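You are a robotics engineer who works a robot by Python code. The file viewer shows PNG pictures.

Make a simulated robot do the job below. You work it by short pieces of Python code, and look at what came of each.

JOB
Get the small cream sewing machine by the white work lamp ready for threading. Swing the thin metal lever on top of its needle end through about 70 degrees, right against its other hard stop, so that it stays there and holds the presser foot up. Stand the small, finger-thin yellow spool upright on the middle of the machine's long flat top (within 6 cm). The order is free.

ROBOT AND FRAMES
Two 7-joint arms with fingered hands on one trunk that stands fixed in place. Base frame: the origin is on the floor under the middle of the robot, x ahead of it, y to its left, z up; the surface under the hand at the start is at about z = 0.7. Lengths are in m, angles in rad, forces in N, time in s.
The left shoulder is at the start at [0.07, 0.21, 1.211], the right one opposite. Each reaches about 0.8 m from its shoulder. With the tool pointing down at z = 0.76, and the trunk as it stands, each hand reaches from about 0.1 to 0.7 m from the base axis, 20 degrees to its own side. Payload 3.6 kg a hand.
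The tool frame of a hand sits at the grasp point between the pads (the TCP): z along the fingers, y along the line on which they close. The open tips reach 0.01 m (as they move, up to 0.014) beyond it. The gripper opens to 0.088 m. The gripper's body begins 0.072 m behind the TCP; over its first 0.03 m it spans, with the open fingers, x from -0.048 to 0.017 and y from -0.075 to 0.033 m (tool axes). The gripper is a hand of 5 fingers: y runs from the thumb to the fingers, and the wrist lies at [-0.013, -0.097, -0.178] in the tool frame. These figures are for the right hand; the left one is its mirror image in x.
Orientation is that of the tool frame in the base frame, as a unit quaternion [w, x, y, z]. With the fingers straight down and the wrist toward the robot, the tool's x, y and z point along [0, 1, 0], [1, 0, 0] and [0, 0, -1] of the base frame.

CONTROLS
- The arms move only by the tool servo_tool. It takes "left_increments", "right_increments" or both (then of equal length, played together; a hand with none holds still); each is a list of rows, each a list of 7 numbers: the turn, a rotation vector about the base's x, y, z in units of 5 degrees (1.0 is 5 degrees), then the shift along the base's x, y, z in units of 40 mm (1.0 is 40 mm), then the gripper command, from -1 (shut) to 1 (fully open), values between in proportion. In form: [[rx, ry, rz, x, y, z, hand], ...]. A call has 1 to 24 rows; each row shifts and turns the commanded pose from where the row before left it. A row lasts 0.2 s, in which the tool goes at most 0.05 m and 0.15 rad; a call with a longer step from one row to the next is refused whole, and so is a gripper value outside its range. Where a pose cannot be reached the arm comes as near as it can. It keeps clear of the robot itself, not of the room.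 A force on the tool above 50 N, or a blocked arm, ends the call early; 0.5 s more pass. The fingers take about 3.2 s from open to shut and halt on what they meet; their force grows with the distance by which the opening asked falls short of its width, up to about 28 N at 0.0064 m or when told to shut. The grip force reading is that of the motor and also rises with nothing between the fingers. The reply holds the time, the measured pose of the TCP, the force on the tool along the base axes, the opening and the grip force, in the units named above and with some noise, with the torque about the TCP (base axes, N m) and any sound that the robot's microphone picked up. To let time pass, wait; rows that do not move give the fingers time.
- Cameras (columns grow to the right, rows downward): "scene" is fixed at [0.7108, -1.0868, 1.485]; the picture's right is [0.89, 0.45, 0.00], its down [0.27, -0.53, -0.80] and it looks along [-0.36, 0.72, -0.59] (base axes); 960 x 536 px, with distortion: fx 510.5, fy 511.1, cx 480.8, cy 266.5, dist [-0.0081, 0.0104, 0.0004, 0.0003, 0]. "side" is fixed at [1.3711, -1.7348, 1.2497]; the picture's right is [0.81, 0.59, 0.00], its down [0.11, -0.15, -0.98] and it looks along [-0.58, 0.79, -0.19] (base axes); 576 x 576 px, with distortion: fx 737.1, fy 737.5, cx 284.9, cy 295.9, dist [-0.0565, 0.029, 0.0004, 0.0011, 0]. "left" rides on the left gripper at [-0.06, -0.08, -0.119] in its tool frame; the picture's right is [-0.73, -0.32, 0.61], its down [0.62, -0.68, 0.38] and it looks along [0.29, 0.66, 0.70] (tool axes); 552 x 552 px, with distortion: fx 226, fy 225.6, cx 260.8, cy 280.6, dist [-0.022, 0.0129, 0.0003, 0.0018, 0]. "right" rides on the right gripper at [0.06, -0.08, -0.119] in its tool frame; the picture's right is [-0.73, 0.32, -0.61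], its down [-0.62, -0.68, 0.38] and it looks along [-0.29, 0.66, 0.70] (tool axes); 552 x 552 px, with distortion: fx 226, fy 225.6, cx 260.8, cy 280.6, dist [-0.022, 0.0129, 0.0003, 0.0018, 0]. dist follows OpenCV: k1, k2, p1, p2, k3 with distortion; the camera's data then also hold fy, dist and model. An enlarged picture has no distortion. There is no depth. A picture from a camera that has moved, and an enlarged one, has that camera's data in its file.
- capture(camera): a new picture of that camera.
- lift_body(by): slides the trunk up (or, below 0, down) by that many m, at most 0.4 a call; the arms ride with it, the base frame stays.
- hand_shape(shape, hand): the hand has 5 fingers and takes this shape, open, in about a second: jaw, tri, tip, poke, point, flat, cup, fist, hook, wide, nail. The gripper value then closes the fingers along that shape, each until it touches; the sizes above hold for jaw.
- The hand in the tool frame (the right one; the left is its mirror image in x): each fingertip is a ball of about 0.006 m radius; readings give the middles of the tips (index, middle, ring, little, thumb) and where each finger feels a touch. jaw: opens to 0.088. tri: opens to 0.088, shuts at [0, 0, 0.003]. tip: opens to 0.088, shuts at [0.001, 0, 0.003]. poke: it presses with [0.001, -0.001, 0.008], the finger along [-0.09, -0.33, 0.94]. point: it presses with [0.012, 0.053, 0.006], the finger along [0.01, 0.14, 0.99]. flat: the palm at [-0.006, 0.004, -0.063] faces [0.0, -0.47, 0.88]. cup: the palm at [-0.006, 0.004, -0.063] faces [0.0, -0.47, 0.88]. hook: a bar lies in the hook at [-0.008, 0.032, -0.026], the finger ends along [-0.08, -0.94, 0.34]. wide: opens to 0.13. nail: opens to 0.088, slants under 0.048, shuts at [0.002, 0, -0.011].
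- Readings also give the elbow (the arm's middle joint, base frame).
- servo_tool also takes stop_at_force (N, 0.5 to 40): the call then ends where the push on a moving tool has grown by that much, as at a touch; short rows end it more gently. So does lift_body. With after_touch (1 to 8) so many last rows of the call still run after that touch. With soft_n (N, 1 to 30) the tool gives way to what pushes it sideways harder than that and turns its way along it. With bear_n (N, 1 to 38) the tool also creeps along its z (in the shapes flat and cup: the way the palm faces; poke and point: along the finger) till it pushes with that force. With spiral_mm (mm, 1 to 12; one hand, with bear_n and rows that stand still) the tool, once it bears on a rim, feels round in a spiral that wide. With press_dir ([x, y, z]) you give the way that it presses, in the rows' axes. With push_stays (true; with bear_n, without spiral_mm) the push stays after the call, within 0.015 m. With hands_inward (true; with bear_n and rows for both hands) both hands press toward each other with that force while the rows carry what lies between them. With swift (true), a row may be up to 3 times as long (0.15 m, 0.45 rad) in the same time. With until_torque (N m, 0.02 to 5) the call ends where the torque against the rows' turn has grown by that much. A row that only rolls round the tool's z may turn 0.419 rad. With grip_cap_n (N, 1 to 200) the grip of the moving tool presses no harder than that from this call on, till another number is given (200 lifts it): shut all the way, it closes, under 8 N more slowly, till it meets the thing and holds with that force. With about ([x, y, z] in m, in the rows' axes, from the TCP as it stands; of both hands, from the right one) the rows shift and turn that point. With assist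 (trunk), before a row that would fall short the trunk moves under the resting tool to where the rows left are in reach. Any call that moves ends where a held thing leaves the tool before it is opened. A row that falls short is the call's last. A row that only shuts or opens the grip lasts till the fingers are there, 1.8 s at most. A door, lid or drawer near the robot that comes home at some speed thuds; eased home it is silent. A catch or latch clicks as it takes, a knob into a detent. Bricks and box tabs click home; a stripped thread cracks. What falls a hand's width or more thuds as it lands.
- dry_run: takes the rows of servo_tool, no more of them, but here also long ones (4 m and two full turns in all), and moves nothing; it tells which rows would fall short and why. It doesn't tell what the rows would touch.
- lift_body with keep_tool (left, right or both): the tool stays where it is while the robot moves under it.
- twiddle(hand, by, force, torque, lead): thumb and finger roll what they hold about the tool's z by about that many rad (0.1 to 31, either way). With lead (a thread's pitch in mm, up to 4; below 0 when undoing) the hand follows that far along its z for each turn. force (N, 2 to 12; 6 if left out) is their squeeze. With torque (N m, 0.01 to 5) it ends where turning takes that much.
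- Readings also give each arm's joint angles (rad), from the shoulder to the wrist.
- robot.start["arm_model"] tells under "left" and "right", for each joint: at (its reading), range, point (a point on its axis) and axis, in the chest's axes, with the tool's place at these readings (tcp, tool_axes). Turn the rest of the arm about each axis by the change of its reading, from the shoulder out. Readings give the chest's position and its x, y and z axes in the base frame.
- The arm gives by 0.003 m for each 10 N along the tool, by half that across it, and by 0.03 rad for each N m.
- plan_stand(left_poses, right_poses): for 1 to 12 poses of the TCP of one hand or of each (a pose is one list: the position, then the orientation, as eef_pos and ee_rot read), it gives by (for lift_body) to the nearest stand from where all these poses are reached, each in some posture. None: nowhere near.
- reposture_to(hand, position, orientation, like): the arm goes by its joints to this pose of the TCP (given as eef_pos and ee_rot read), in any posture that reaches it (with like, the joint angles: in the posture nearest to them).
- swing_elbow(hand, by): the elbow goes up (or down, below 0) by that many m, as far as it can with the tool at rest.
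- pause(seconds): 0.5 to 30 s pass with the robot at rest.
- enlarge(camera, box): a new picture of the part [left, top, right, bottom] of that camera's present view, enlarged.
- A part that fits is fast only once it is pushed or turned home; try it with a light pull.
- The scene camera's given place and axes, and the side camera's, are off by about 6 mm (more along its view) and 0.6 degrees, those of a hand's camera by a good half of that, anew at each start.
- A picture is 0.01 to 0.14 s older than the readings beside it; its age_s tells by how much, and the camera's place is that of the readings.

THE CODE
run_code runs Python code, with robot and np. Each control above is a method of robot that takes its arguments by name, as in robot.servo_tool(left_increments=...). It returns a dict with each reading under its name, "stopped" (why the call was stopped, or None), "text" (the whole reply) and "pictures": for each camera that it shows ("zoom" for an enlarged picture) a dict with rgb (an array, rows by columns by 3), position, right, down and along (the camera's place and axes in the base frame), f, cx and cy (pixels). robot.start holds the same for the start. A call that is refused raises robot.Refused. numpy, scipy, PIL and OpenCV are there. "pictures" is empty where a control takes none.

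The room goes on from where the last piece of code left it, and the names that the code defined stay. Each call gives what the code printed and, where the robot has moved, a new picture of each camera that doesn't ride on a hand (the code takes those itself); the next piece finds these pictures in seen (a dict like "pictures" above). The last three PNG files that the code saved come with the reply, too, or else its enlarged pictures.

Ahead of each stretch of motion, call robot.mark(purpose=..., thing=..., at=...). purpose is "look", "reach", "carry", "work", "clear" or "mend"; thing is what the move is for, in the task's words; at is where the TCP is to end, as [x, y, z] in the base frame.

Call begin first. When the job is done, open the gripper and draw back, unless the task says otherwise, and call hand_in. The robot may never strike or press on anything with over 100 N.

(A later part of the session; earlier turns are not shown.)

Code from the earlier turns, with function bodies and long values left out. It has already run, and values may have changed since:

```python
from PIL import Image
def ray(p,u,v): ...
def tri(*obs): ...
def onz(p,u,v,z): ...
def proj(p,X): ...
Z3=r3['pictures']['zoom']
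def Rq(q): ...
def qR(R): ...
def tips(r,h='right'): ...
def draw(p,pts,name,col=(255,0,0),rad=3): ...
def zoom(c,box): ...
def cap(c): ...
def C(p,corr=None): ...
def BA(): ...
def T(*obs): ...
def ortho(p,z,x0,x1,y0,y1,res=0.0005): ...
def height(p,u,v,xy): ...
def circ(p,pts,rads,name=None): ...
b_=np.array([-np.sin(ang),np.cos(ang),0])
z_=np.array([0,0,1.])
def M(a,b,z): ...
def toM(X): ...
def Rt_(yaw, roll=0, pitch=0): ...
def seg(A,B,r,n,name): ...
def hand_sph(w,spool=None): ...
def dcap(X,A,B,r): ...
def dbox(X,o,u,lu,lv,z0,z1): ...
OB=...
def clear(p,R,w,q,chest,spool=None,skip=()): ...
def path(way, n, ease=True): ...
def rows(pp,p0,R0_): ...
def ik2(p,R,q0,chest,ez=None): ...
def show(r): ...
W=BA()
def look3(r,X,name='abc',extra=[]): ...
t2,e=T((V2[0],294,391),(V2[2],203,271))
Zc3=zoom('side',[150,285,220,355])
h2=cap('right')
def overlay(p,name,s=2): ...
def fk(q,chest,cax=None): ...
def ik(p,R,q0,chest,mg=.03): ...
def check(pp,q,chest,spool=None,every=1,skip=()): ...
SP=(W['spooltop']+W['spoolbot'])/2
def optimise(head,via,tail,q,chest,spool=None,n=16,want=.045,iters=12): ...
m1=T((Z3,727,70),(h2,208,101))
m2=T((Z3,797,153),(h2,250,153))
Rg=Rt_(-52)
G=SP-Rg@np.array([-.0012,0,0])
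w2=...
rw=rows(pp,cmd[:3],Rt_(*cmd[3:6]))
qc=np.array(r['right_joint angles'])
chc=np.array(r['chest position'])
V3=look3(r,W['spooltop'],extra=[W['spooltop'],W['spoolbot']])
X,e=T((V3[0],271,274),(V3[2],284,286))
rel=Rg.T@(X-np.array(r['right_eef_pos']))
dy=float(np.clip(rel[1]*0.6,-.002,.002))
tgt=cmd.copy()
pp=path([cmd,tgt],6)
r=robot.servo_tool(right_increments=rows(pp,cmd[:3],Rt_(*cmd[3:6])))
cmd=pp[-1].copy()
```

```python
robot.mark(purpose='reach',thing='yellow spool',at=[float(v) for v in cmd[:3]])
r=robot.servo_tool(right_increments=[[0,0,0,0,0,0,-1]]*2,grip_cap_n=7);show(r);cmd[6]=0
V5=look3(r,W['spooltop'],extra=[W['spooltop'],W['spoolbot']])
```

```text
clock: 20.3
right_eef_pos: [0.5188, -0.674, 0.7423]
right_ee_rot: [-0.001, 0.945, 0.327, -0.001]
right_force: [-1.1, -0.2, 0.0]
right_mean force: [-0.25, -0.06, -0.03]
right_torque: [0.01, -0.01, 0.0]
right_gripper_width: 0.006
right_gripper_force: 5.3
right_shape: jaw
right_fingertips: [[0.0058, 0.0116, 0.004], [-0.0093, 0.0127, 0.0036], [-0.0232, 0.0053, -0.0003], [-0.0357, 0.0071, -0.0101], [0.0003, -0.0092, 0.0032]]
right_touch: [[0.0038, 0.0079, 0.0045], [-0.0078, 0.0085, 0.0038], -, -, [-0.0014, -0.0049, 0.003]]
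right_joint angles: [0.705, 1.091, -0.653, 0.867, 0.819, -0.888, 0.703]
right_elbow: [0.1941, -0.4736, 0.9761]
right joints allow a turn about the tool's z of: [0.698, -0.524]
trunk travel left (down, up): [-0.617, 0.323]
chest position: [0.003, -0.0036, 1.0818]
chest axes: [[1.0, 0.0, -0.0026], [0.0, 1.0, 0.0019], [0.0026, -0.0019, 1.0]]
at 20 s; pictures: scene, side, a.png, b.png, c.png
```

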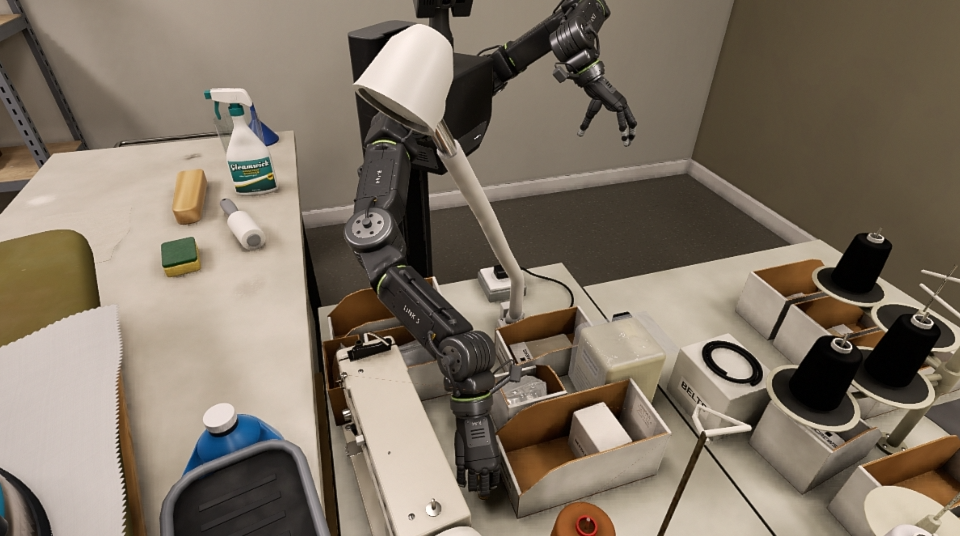

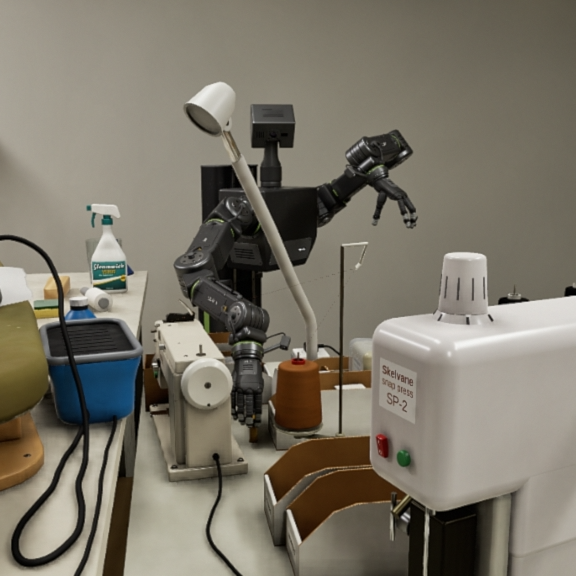

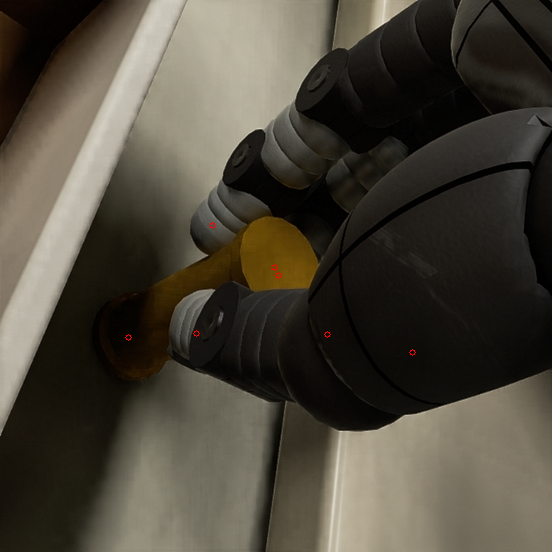

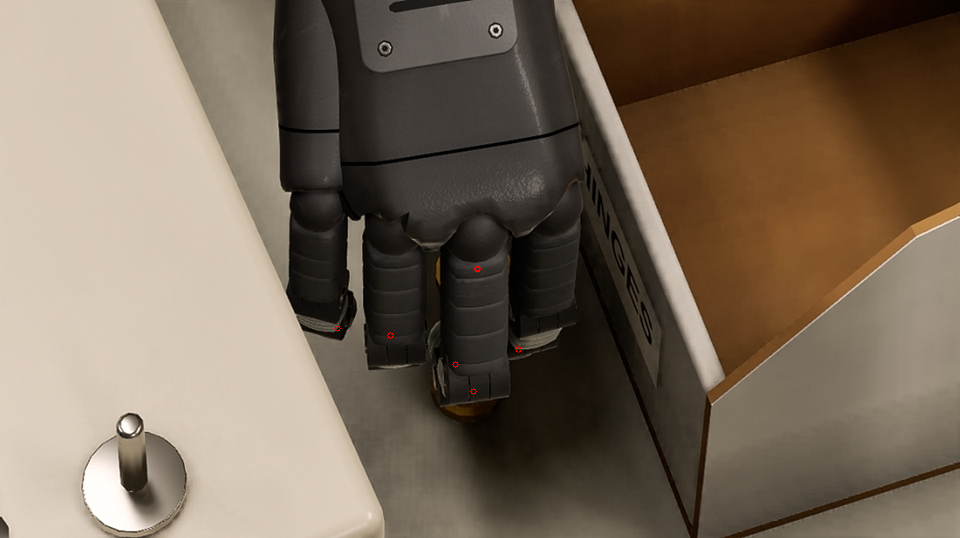

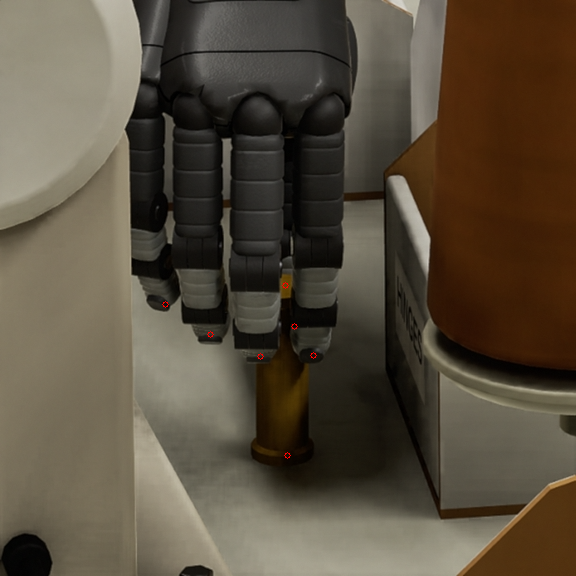

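```python
qc=np.array(r['right_joint angles']);chc=np.array(r['chest position'])
PLc=M(.14,-.03,0);print(PLc)
hang=0.7425-0.7025
head=[list(cmd[:6])+[.01],[cmd[0]-.002,cmd[1]+.002,.775,-51,0,0,.01]]
via=[[.465,-.625,.855,-38,0,0,.01],[.405,-.62,.955,-22,0,0,.01],[.385,-.69,1.01,-22,0,0,.01]]
tail=[[PLc[0]-.005,PLc[1]+.006,.998,-30,0,0,.01],[PLc[0],PLc[1],.968,-30,0,0,.01]]
w3=np.vstack([head,via,tail])
pp=path(w3,24);q=check(pp,qc,chc,spool=hang)
check([np.array([PLc[0],PLc[1],.953,-30,0,0,.04]),np.array([PLc[0],PLc[1],1.0,-30,0,0,.04])],q,chc)
pp[:,6]=0
print(robot.dry_run(right_increments=rows(pp,cmd[:3],Rt_(*cmd[3:6])))['text'])
```

```text
[ 0.4264 -0.7572  0.    ]
[ 0.518 -0.674  0.752] [-52.   0.   0.] e0.000 [ 0.71  1.1  -0.65  0.88  0.82 -0.9   0.7 ] housing/fore 19 machine/fore 19 bed/fing 25
[ 0.517 -0.673  0.764] [-51.   0.   0.] e0.000 [ 0.71  1.12 -0.65  0.91  0.83 -0.92  0.71] housing/fore 19 machine/fore 22 hinges/fing 25
[ 0.516 -0.672  0.776] [-51.   0.   0.] e0.000 [ 0.71  1.15 -0.64  0.96  0.85 -0.95  0.7 ] housing/fore 21 machine/fing 24 hinges/fing 26
[ 0.512 -0.668  0.789] [-50.   0.   0.] e0.000 [ 0.69  1.19 -0.63  1.03  0.87 -0.97  0.71] housing/fore 25 hinges/spool 26 machine/fing 26
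[ 0.506 -0.66   0.803] [-48.   0.   0.] e0.000 [ 0.64  1.25 -0.62  1.13  0.91 -0.99  0.73] hinges/spool 25 machine/fing 28 housing/fore 32
[ 0.496 -0.649  0.816] [-46.   0.   0.] e0.000 [ 0.58  1.33 -0.61  1.24  0.96 -0.98  0.75] hinges/spool 29 machine/fing 32 housing/fore 40
[ 0.484 -0.637  0.83 ] [-43.   0.   0.] e0.000 [ 0.51  1.43 -0.6   1.36  1.03 -0.96  0.77] machine/fing 35 hinges/spool 37 hinges2/fing 52
[ 0.471 -0.627  0.846] [-40.   0.   0.] e0.000 [ 0.46  1.53 -0.61  1.45  1.12 -0.91  0.77] machine/fing 36 tube/wrist 45 thread/palm 47
[ 0.46  -0.624  0.864] [-36.   0.   0.] e0.000 [ 0.43  1.63 -0.62  1.51  1.22 -0.86  0.73] machine/fing 34 thread/palm 38 tube/wrist 41
[ 0.447 -0.623  0.884] [-33.   0.   0.] e0.000 [ 0.42  1.73 -0.66  1.55  1.35 -0.79  0.64] machine/fing 31 thread/fing 32 tube/cam 33
[ 0.433 -0.621  0.904] [-28.   0.   0.] e0.000 [ 0.44  1.82 -0.7   1.58  1.5  -0.73  0.5 ] machine/fing 26 tube/cam 29 thread/fing 31
[ 0.421 -0.621  0.925] [-25.   0.   0.] e0.000 [ 0.49  1.89 -0.74  1.6   1.64 -0.72  0.35] machine/fing 30 thread/fing 30 tube/cam 32
[ 0.41  -0.62   0.945] [-22.   0.   0.] e0.000 [ 0.54  1.94 -0.77  1.61  1.74 -0.73  0.25] thread/fing 34 tube/cam 38 machine/fing 40
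[ 0.401 -0.622  0.964] [-22.   0.   0.] e0.000 [ 0.57  1.98 -0.77  1.61  1.79 -0.77  0.2 ] machine/spool 40 tube/cam 42 thread/fing 43
[ 0.394 -0.639  0.984] [-22.   0.   0.] e0.000 [ 0.59  1.98 -0.75  1.54  1.85 -0.83  0.11] machine/spool 40 housing/spool 49 thread/fing 49
[ 0.388 -0.664  1.002] [-22.   0.   0.] e0.000 [ 0.6   1.95 -0.71  1.42  1.89 -0.91 -0.01] thread/spool 42 machine/spool 49 housing/spool 55
[ 0.385 -0.687  1.01 ] [-22.   0.   0.] e0.000 [ 0.59  1.9  -0.65  1.29  1.9  -0.98 -0.1 ] thread/spool 30 machine/spool 57 lever/spool 64
[ 0.389 -0.706  1.009] [-23.   0.   0.] e0.000 [ 0.53  1.84 -0.54  1.18  1.86 -1.03 -0.13] thread/spool 20 machine/spool 56 head/wrist 73
[ 0.401 -0.725  1.007] [-26.   0.   0.] e0.000 [ 0.35  1.73 -0.25  1.04  1.73 -1.1  -0.13] thread/spool 18 machine/spool 54 head/wrist 67
[ 0.413 -0.741  1.003] [-29.   0.   0.] e0.000 [-0.11  1.74  0.18  0.91  1.75 -1.08 -0.14] thread/spool 25 machine/spool 50 head/wrist 63
[ 0.42  -0.75   0.999] [-30.   0.   0.] e0.000 [-0.33  1.8   0.25  0.82  1.9  -1.02 -0.18] thread/spool 32 machine/spool 46 head/wrist 63
[ 0.424 -0.754  0.991] [-30.   0.   0.] e0.000 [-0.42  1.81  0.28  0.78  1.96 -0.99 -0.21] thread/spool 34 machine/spool 38 head/wrist 68
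[ 0.425 -0.756  0.979] [-30.   0.   0.] e0.000 [-0.48  1.81  0.3   0.77  1.99 -0.96 -0.23] machine/spool 26 thread/spool 37 bin/fing 76
[ 0.426 -0.757  0.968] [-30.   0.   0.] e0.000 [-0.52  1.8   0.31  0.77  2.01 -0.94 -0.23] machine/spool 15 thread/thumb 35 bin/fing 74
[ 0.426 -0.757  0.953] [-30.   0.   0.] e0.000 [-0.54  1.79  0.3   0.78  2.01 -0.9  -0.23] thread/thumb 25 machine/fing 31 bin/fing 77
[ 0.426 -0.757  1.   ] [-30.   0.   0.] e0.000 [-0.5   1.85  0.33  0.71  2.03 -1.   -0.25] thread/thumb 48 head/wrist 60 machine/fing 78
every row is in reach
right fingertips at the last pose, as now bent (base frame): [[0.438, -0.757, 0.964], [0.432, -0.771, 0.964], [0.419, -0.779, 0.968], [0.414, -0.792, 0.978], [0.418, -0.752, 0.965]]
at 20 s; pictures: scene, side
```

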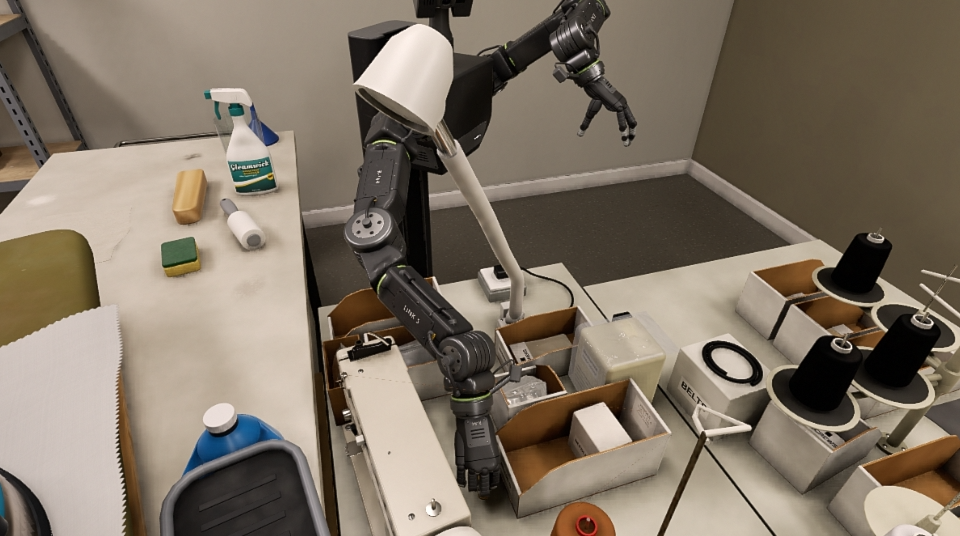

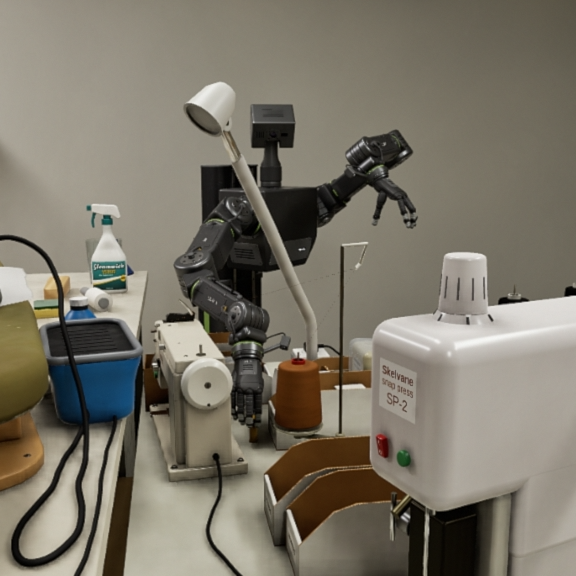

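```python
via=[[.465,-.625,.855,-38,0,0,.01],[.405,-.622,.955,-25,0,0,.01],[.387,-.69,1.016,-25,0,0,.01]]
tail=[[PLc[0]-.005,PLc[1]+.006,1.004,-27,0,0,.01],[PLc[0],PLc[1],.966,-27,0,0,.01]]
pp=path(np.vstack([head,via,tail]),24)
q=qc;mn=[]
for x in pp:
    R=Rt_(*x[3:6]);q,_=ik(x[:3],R,q,chc);mn.append(clear(x[:3],R,.01,q,chc,hang)[0][0])
print(sorted(mn)[:6])
pp[:,6]=0;rw=rows(pp,cmd[:3],Rt_(*cmd[3:6]))
d=robot.dry_run(right_increments=rw)['text'];print(d)
if 'every row is in reach' in d and min(mn)[0]>.015:
    robot.mark(purpose='carry',thing='yellow spool',at=[float(PLc[0]),float(PLc[1]),.953])
    r=robot.servo_tool(right_increments=rw);show(r);cmd=pp[-1].copy()
    V6=look3(r,cmd[:3]-[0,0,.015])
```

```text
[(0.013, 'machine', 'spool'), (0.019, 'housing', 'fore'), (0.019, 'housing', 'fore'), (0.021, 'housing', 'fore'), (0.024, 'machine', 'fing'), (0.024, 'machine', 'spool')]
every row is in reach
right fingertips at the last pose, as now bent (base frame): [[0.439, -0.756, 0.962], [0.433, -0.77, 0.962], [0.42, -0.78, 0.966], [0.416, -0.792, 0.976], [0.418, -0.753, 0.963]]
at 20 s; pictures: scene, side
```

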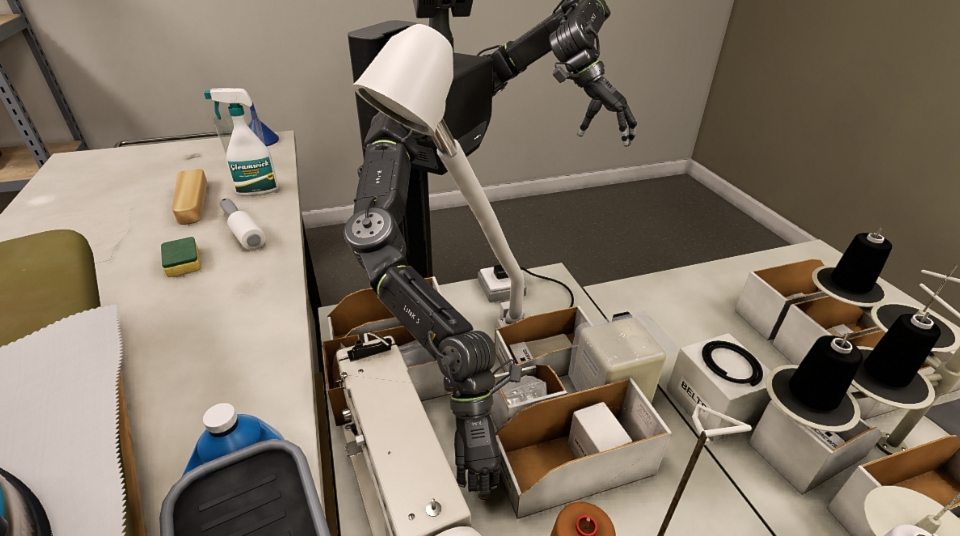

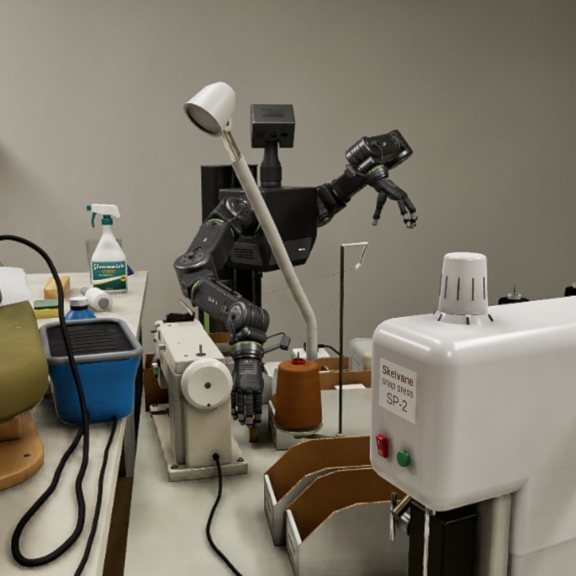

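```python
robot.mark(purpose='carry',thing='yellow spool',at=[float(PLc[0]),float(PLc[1]),.953])
r=robot.servo_tool(right_increments=rw);show(r);cmd=pp[-1].copy()
V6=look3(r,cmd[:3]-[0,0,.015])
```

```text
clock: 26.5
right_eef_pos: [0.4266, -0.7563, 0.9669]
right_ee_rot: [0.0, 0.853, 0.522, 0.001]
right_force: [0.0, 0.3, -0.3]
right_torque: [0.06, -0.01, 0.02]
right_gripper_width: 0.0068
right_gripper_force: 6.8
right_shape: jaw
right_fingertips: [[0.0039, 0.0103, 0.0027], [-0.0088, 0.012, 0.0032], [-0.0232, 0.0053, -0.0003], [-0.0357, 0.0071, -0.0101], [0.0006, -0.0105, 0.0026]]
right_touch: [[0.0024, 0.0077, 0.0038], [-0.0071, 0.0082, 0.0032], -, -, [-0.0011, -0.005, 0.0023]]
right_joint angles: [-0.494, 1.806, 0.288, 0.754, 2.058, -0.949, -0.314]
right_elbow: [0.1336, -0.5052, 1.1384]
right joints allow a turn about the tool's z of: [1.571, -0.175]
trunk travel left (down, up): [-0.617, 0.323]
chest position: [0.0026, -0.0039, 1.0818]
chest axes: [[1.0, 0.0, -0.0022], [0.0, 1.0, 0.0022], [0.0022, -0.0022, 1.0]]
at 26 s; pictures: scene, side, a.png, b.png, c.png
```

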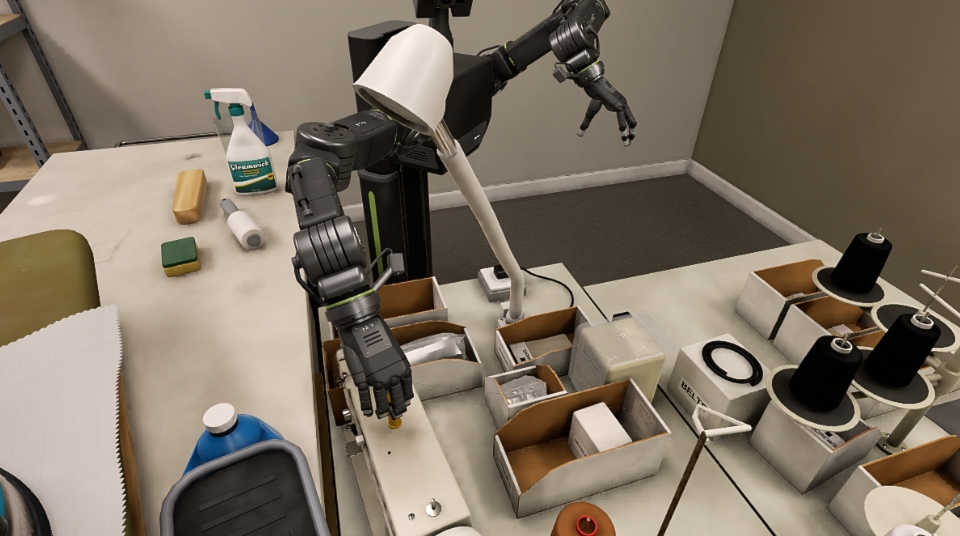

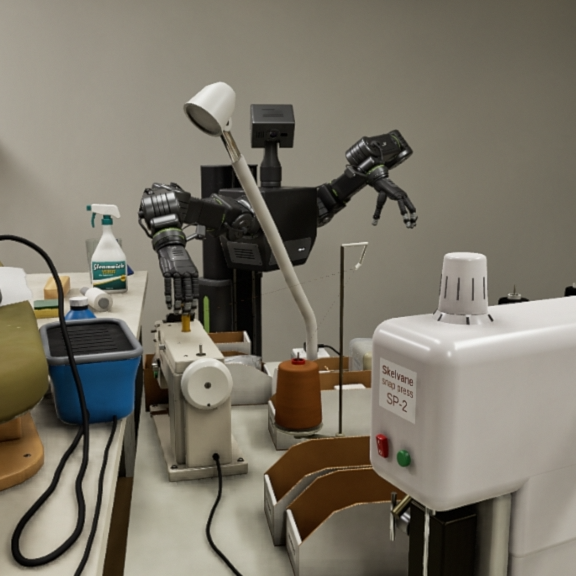

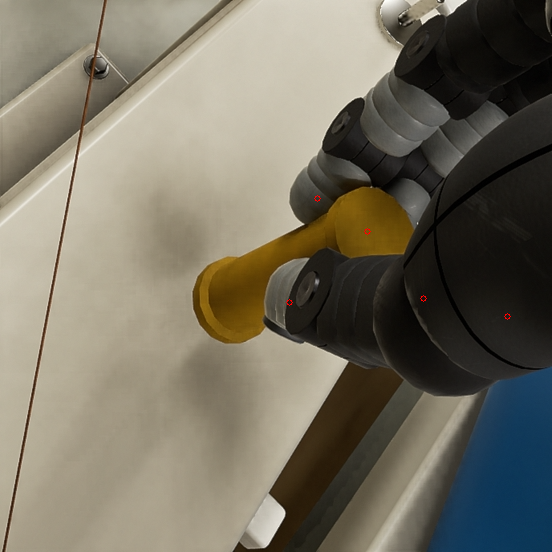

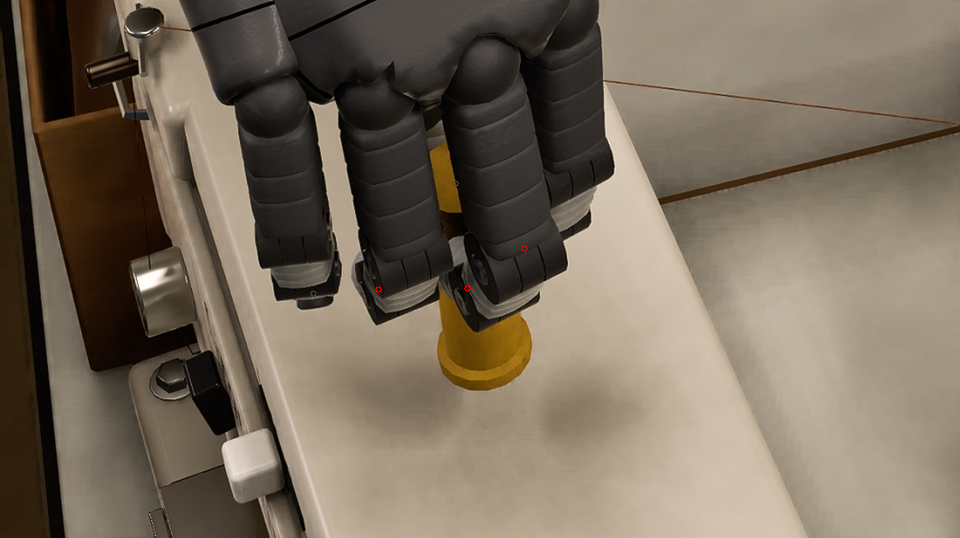

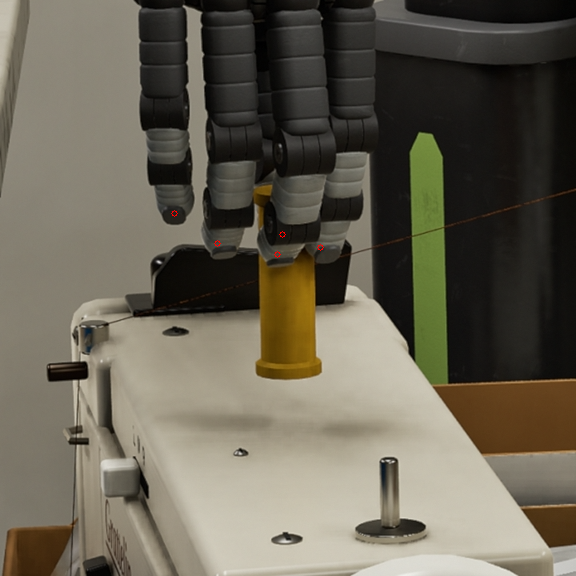

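```python
B,e=T((V6[1],484,350),(V6[2],289,372),(V6[0],229,301));print(B,e)
Tp,e=T((V6[0],374,237),(V6[2],287,189));print(Tp,e,np.degrees(np.arctan2(np.linalg.norm((Tp-B)[:2]),(Tp-B)[2])))
steps=[.003,.003,.003,.002]+[.0008]*9
robot.mark(purpose='carry',thing='yellow spool',at=[float(PLc[0]),float(PLc[1]),.953])
r=robot.servo_tool(right_increments=[[0,0,0,0,0,-s/.04,-1] for s in steps],stop_at_force=1.5);show(r)
V7=look3(r,np.array(r['right_eef_pos'])-[0,0,.015])
```

```text
[ 0.4264 -0.7594  0.9288] [0.0005, 0.0006, 0.0004]
[ 0.4263 -0.7581  0.9791] [0.0004, 0.0004] 1.561179911720693
clock: 29.3
right_eef_pos: [0.4261, -0.7568, 0.951]
right_ee_rot: [0.0, 0.853, 0.522, -0.001]
right_force: [0.5, 1.0, 1.3]
right_torque: [-0.02, 0.01, 0.01]
right_gripper_width: 0.0069
right_gripper_force: 7.3
right_shape: jaw
right_fingertips: [[0.0039, 0.0103, 0.0027], [-0.0088, 0.012, 0.0032], [-0.0232, 0.0053, -0.0003], [-0.0357, 0.0071, -0.0101], [0.0006, -0.0105, 0.0026]]
right_touch: [[0.0019, 0.0062, 0.0035], [-0.0073, 0.008, 0.0035], -, -, [-0.0004, -0.0052, 0.0029]]
right_joint angles: [-0.539, 1.792, 0.3, 0.756, 2.077, -0.918, -0.326]
right_elbow: [0.1353, -0.508, 1.1327]
right joints allow a turn about the tool's z of: [1.571, -0.175]
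trunk travel left (down, up): [-0.617, 0.323]
chest position: [0.0035, -0.0027, 1.0813]
chest axes: [[1.0, 0.0, -0.0022], [0.0, 1.0, 0.002], [0.0022, -0.002, 1.0]]
stopped in row 12 (right hand): the force on the tool changed by as much as was asked; the commanded pose now lies on the row's line, as far along as the tool got
at 29 s; pictures: scene, side, a.png, b.png, c.png
```

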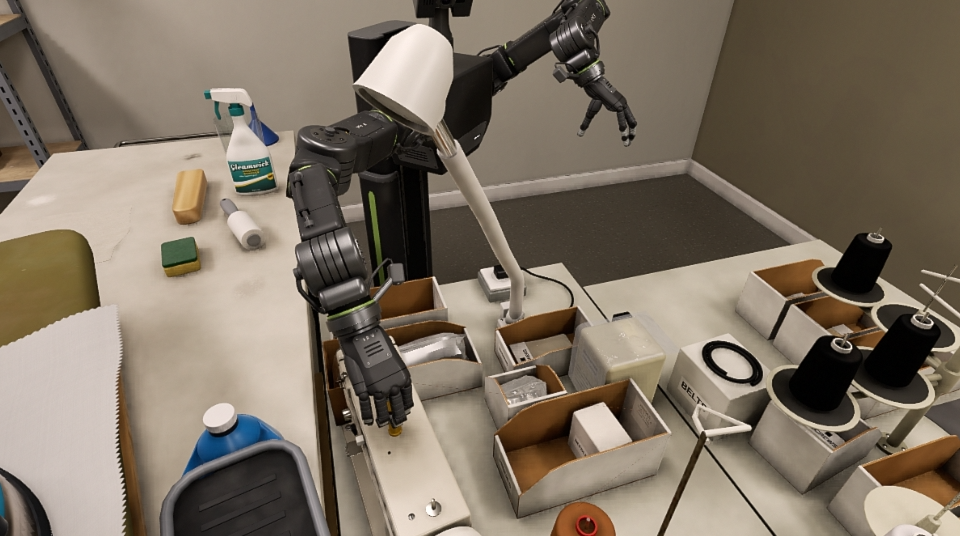

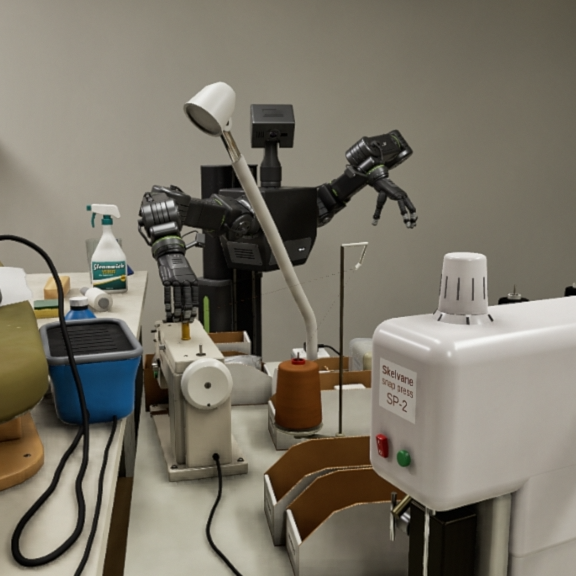

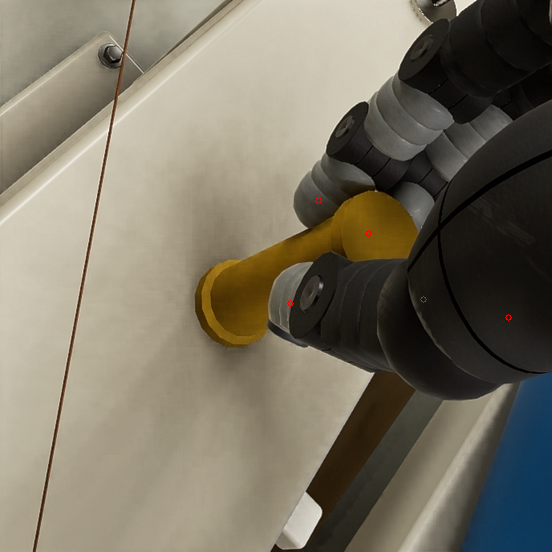

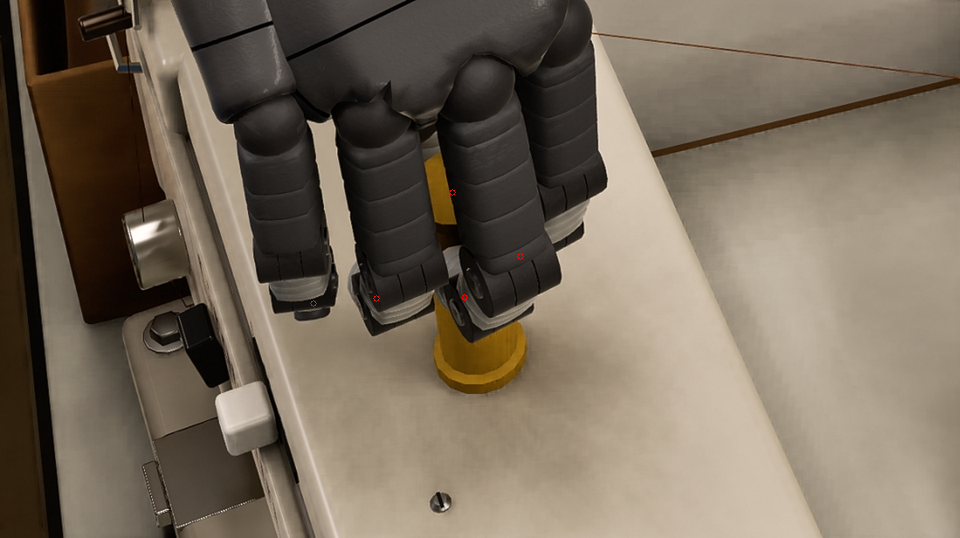

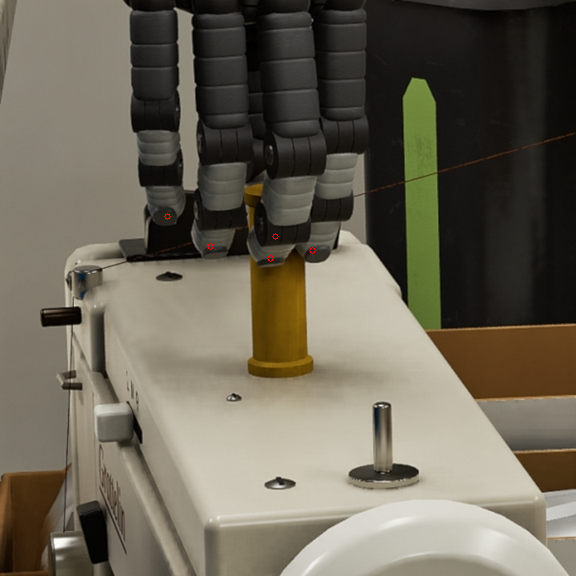

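```python
cmd=np.concatenate([r['right_eef_pos'],[-27,0,0,.04]])
END=[.31,-.64,1.07]
robot.mark(purpose='clear',thing='yellow spool',at=END)
r=robot.servo_tool(right_increments=[[0,0,0,0,0,0,.04/.044-1]]);show(r)
w4=[cmd,[cmd[0],cmd[1],.99,-27,0,0,.042],[.395,-.728,1.03,-25,0,0,.055],END+[-18,0,0,.088]]
pp=path(w4,13);check(pp,r['right_joint angles'],r['chest position'])
rw=rows(pp,cmd[:3],Rt_(*cmd[3:6]));print(robot.dry_run(right_increments=rw)['text'])
V8=look3(r,np.array(r['right_eef_pos'])-[0,0,.015])
```

```text
clock: 30.9
right_eef_pos: [0.4262, -0.757, 0.9518]
right_ee_rot: [0.0, 0.853, 0.522, -0.001]
right_force: [0.3, 0.3, 0.4]
right_mean force: [-0.11, 0.0, 0.36]
right_torque: [0.0, 0.0, -0.01]
right_gripper_width: 0.04
right_gripper_force: 0.1
right_shape: jaw
right_fingertips: [[0.0055, 0.0264, 0.0035], [-0.0088, 0.0257, 0.003], [-0.0231, 0.0258, -0.0002], [-0.0357, 0.027, -0.0098], [0.0005, -0.027, 0.0022]]
right_joint angles: [-0.529, 1.789, 0.295, 0.763, 2.068, -0.916, -0.319]
right_elbow: [0.132, -0.5103, 1.1324]
right joints allow a turn about the tool's z of: [1.571, -0.175]
trunk travel left (down, up): [-0.617, 0.323]
chest position: [0.0036, -0.0029, 1.0813]
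chest axes: [[1.0, 0.0, -0.0022], [0.0, 1.0, 0.0022], [0.0022, -0.0022, 1.0]]
[ 0.426 -0.757  0.961] [-27.   0.   0.] e0.000 [-0.56  1.81  0.31  0.74  2.1  -0.93 -0.34] thread/thumb 27 machine/fing 39 bin/fing 80
[ 0.426 -0.757  0.975] [-27.   0.   0.] e0.000 [-0.54  1.82  0.31  0.72  2.1  -0.96 -0.34] thread/thumb 32 machine/fing 53 bin/fing 81
[ 0.426 -0.757  0.991] [-27.   0.   0.] e0.000 [-0.54  1.85  0.32  0.69  2.11 -0.99 -0.35] thread/thumb 41 machine/fing 69 head/wrist 70
[ 0.42  -0.751  1.006] [-27.   0.   0.] e0.000 [-0.4   1.83  0.27  0.75  2.02 -1.04 -0.31] thread/thumb 52 head/wrist 59 tube/cam 79
[ 0.406 -0.738  1.021] [-26.   0.   0.] e0.000 [-0.06  1.76  0.14  0.89  1.8  -1.12 -0.22] head/wrist 54 thread/fing 59 tube/cam 72
[ 0.391 -0.725  1.033] [-25.   0.   0.] e0.000 [ 0.49  1.65 -0.13  1.02  1.55 -1.28 -0.16] head/wrist 55 thread/fing 65 tube/cam 70
[ 0.378 -0.711  1.043] [-24.   0.   0.] e0.000 [ 0.97  1.69 -0.59  1.13  1.55 -1.31 -0.13] head/wrist 59 tube/cam 74 thread/fing 75
[ 0.364 -0.697  1.052] [-23.   0.   0.] e0.000 [ 0.98  1.79 -0.66  1.23  1.64 -1.28 -0.1 ] head/wrist 66 lever/thumb 81 tube/cam 82
[ 0.35  -0.683  1.059] [-22.   0.   0.] e0.000 [ 1.01  1.87 -0.72  1.32  1.71 -1.26 -0.09] head/wrist 76 lever/thumb 86 tube/cam 93
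[ 0.337 -0.669  1.064] [-20.   0.   0.] e0.000 [ 1.04  1.93 -0.77  1.4   1.75 -1.25 -0.08] head/wrist 88 lever/thumb 93 tube/palm 102
[ 0.325 -0.657  1.068] [-19.   0.   0.] e0.000 [ 1.07  1.98 -0.81  1.47  1.79 -1.25 -0.07] head/wrist 99 tube/palm 99 lever/thumb 101
[ 0.316 -0.647  1.069] [-19.   0.   0.] e0.000 [ 1.1   2.03 -0.83  1.53  1.81 -1.24 -0.07] tube/palm 98 lever/fing 106 head/wrist 109
[ 0.31 -0.64  1.07] [-18.   0.   0.] e0.000 [ 1.12  2.05 -0.85  1.56  1.83 -1.24 -0.07] tube/palm 98 lever/fing 104 head/wrist 116
every row is in reach
right fingertips at the last pose, as now bent (base frame): [[0.336, -0.643, 1.067], [0.332, -0.657, 1.068], [0.328, -0.67, 1.071], [0.325, -0.683, 1.081], [0.284, -0.632, 1.069]]
at 31 s; pictures: scene, side, a.png, b.png, c.png
```

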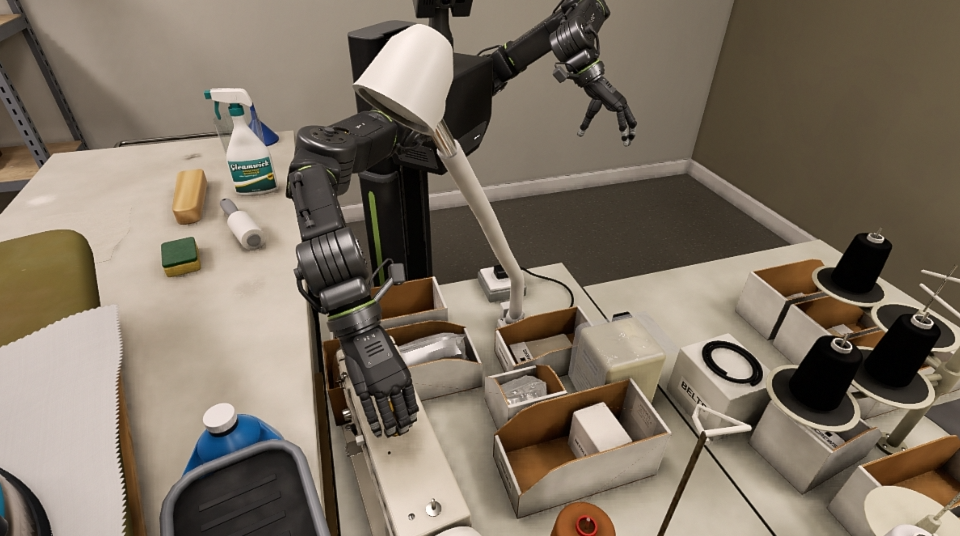

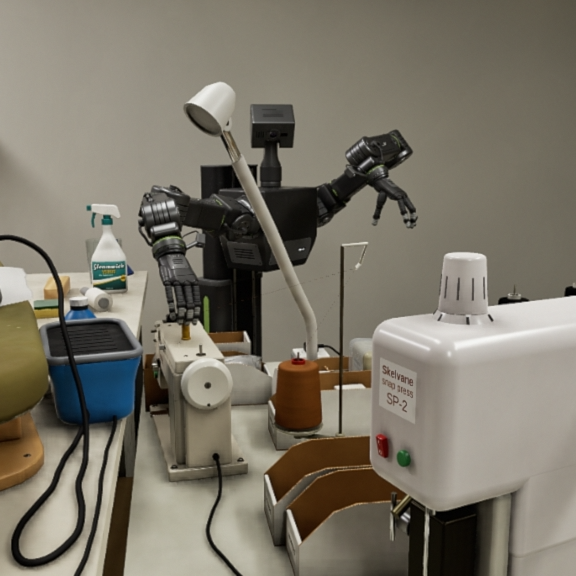

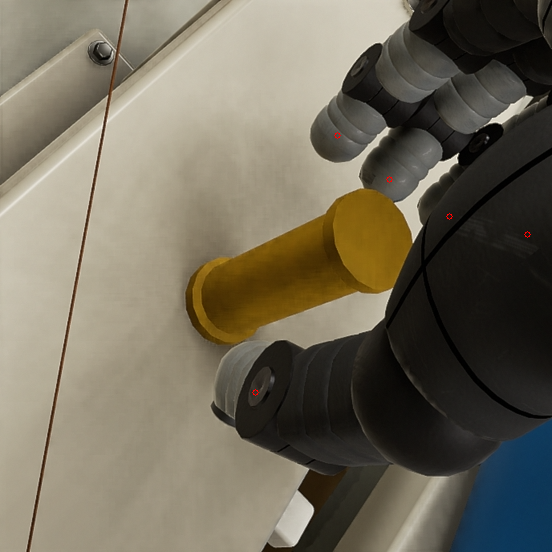

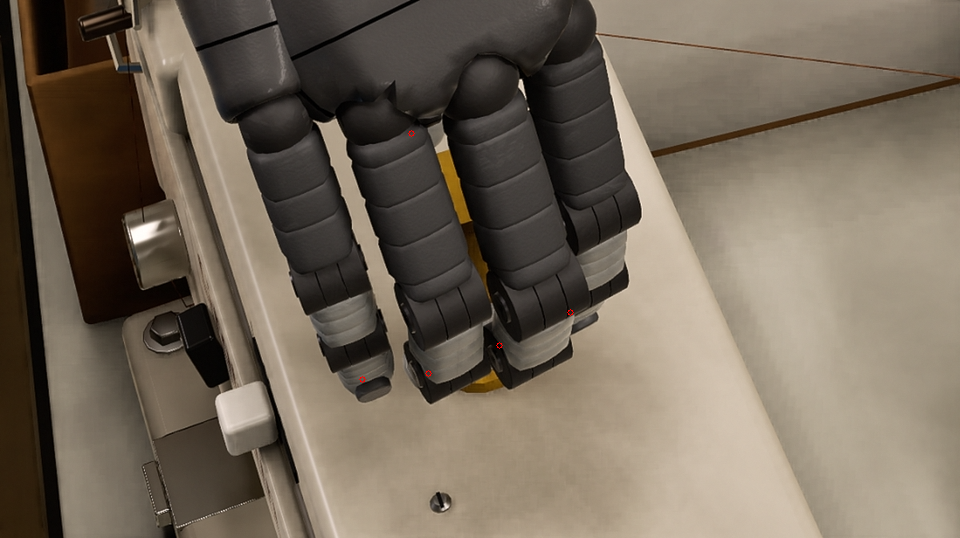

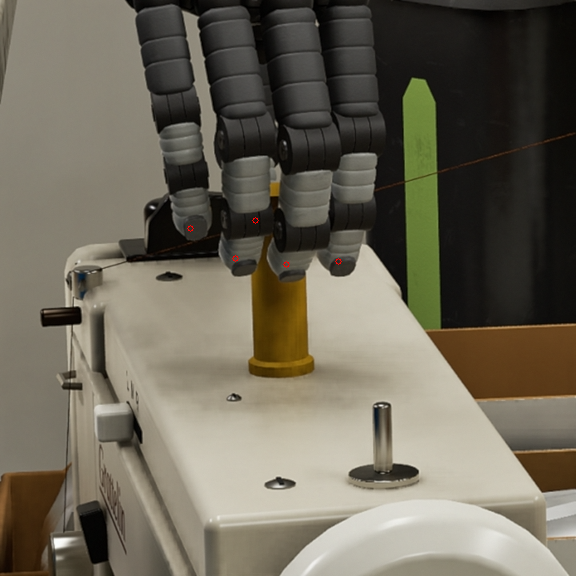

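```python
robot.mark(purpose='clear',thing='yellow spool',at=END)
r=robot.servo_tool(right_increments=rw);show(r)
E1=zoom('side',[150,285,220,355]);E2=zoom('scene',[320,300,620,536]);E3=zoom('scene',[335,312,415,372])
Image.fromarray(np.hstack([Zc3['rgb'],E1['rgb']])).save('a.png');Image.fromarray(E2['rgb']).save('b.png');draw(C(E3),[t2,W['tip']],'c.png')
```

```text
clock: 34.9
right_eef_pos: [0.3095, -0.6411, 1.0706]
right_ee_rot: [-0.004, 0.81, 0.587, -0.002]
right_force: [-0.1, -0.1, -1.0]
right_torque: [0.0, -0.01, -0.01]
right_gripper_width: 0.087
right_gripper_force: 0.0
right_shape: jaw
right_fingertips: [[0.0054, 0.0484, 0.0022], [-0.0091, 0.0493, 0.0047], [-0.0231, 0.0498, 0.0004], [-0.036, 0.0459, -0.0144], [0.0, -0.05, 0.0003]]
right_joint angles: [0.97, 2.114, -0.806, 1.559, 1.93, -1.161, -0.094]
right_elbow: [-0.0364, -0.4849, 1.1789]
right joints allow a turn about the tool's z of: [1.92, -0.698]
trunk travel left (down, up): [-0.617, 0.323]
chest position: [0.003, -0.0026, 1.0812]
chest axes: [[1.0, 0.0, -0.0016], [0.0, 1.0, 0.002], [0.0016, -0.002, 1.0]]
at 35 s; pictures: scene, side, a.png, b.png, c.png
```

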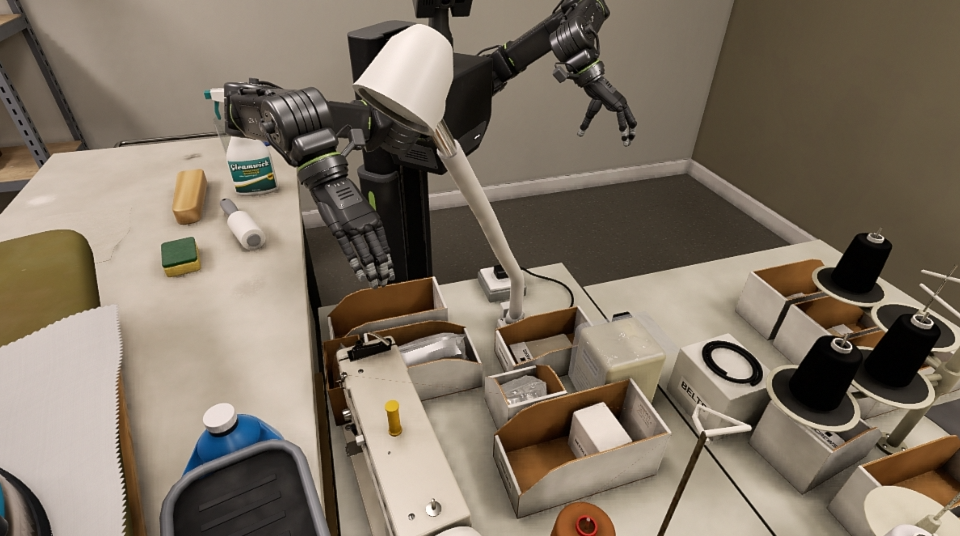

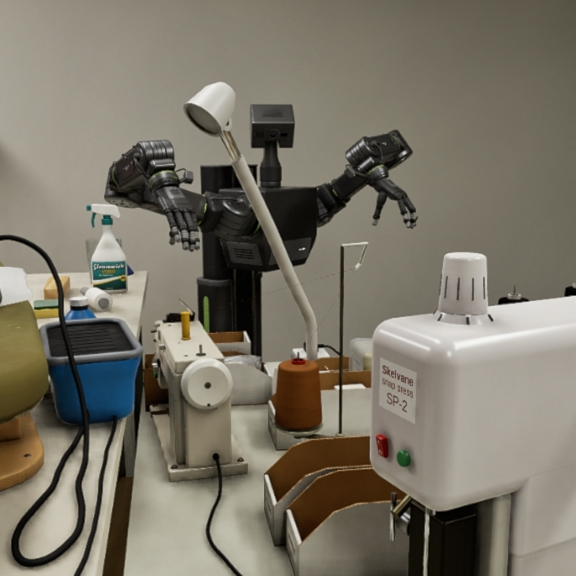

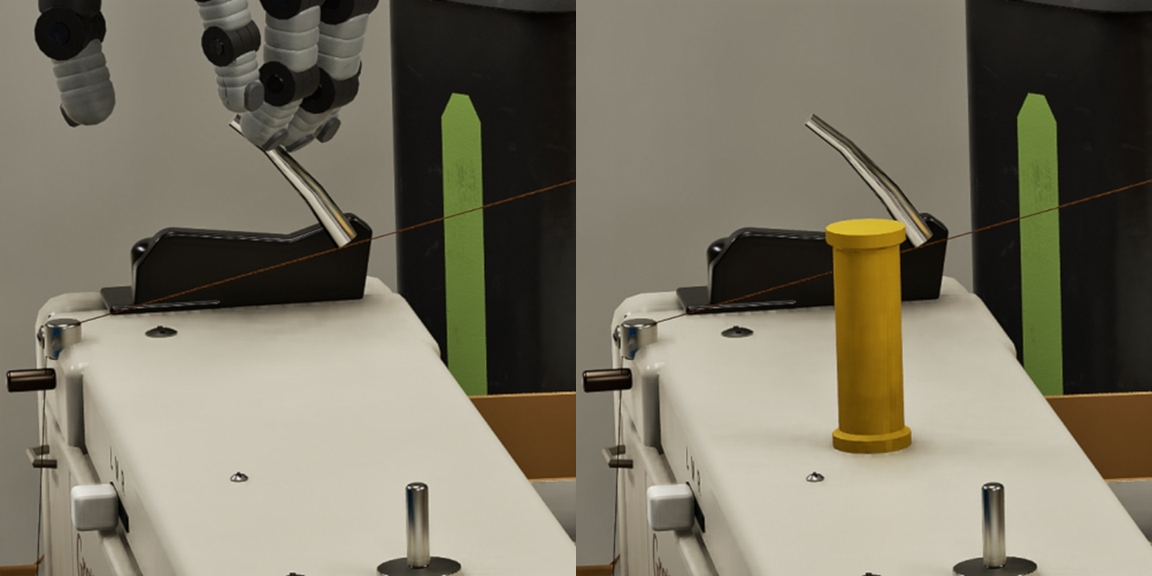

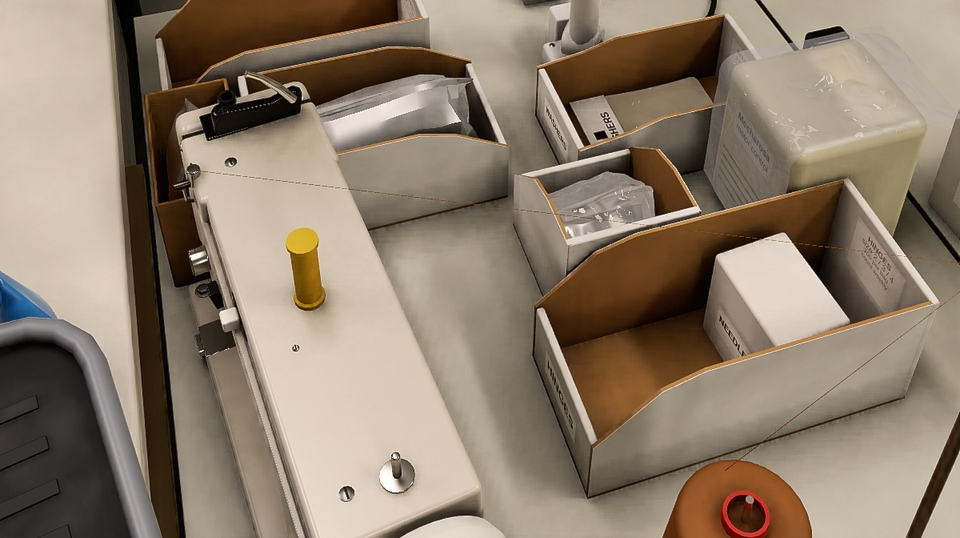

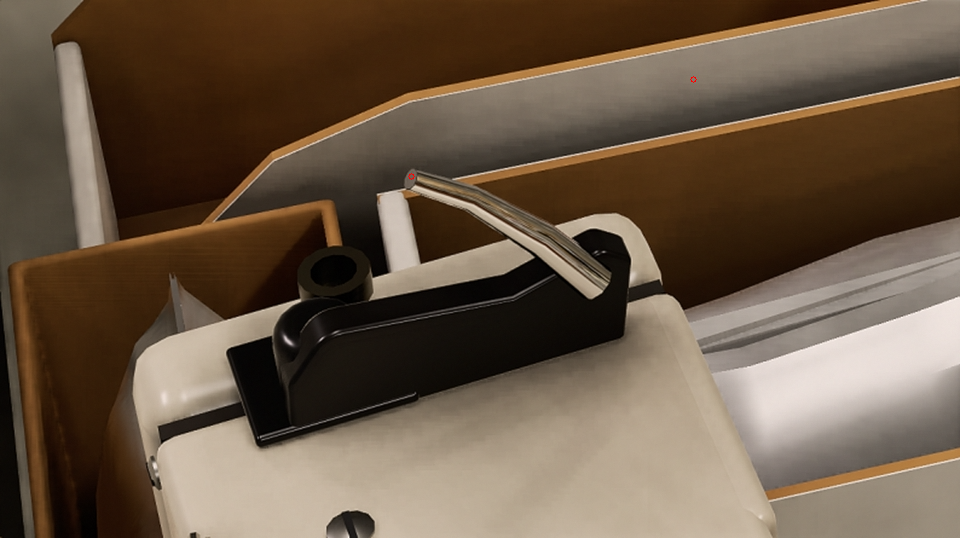

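Request:
hand_in()

```text
Handed in.
```

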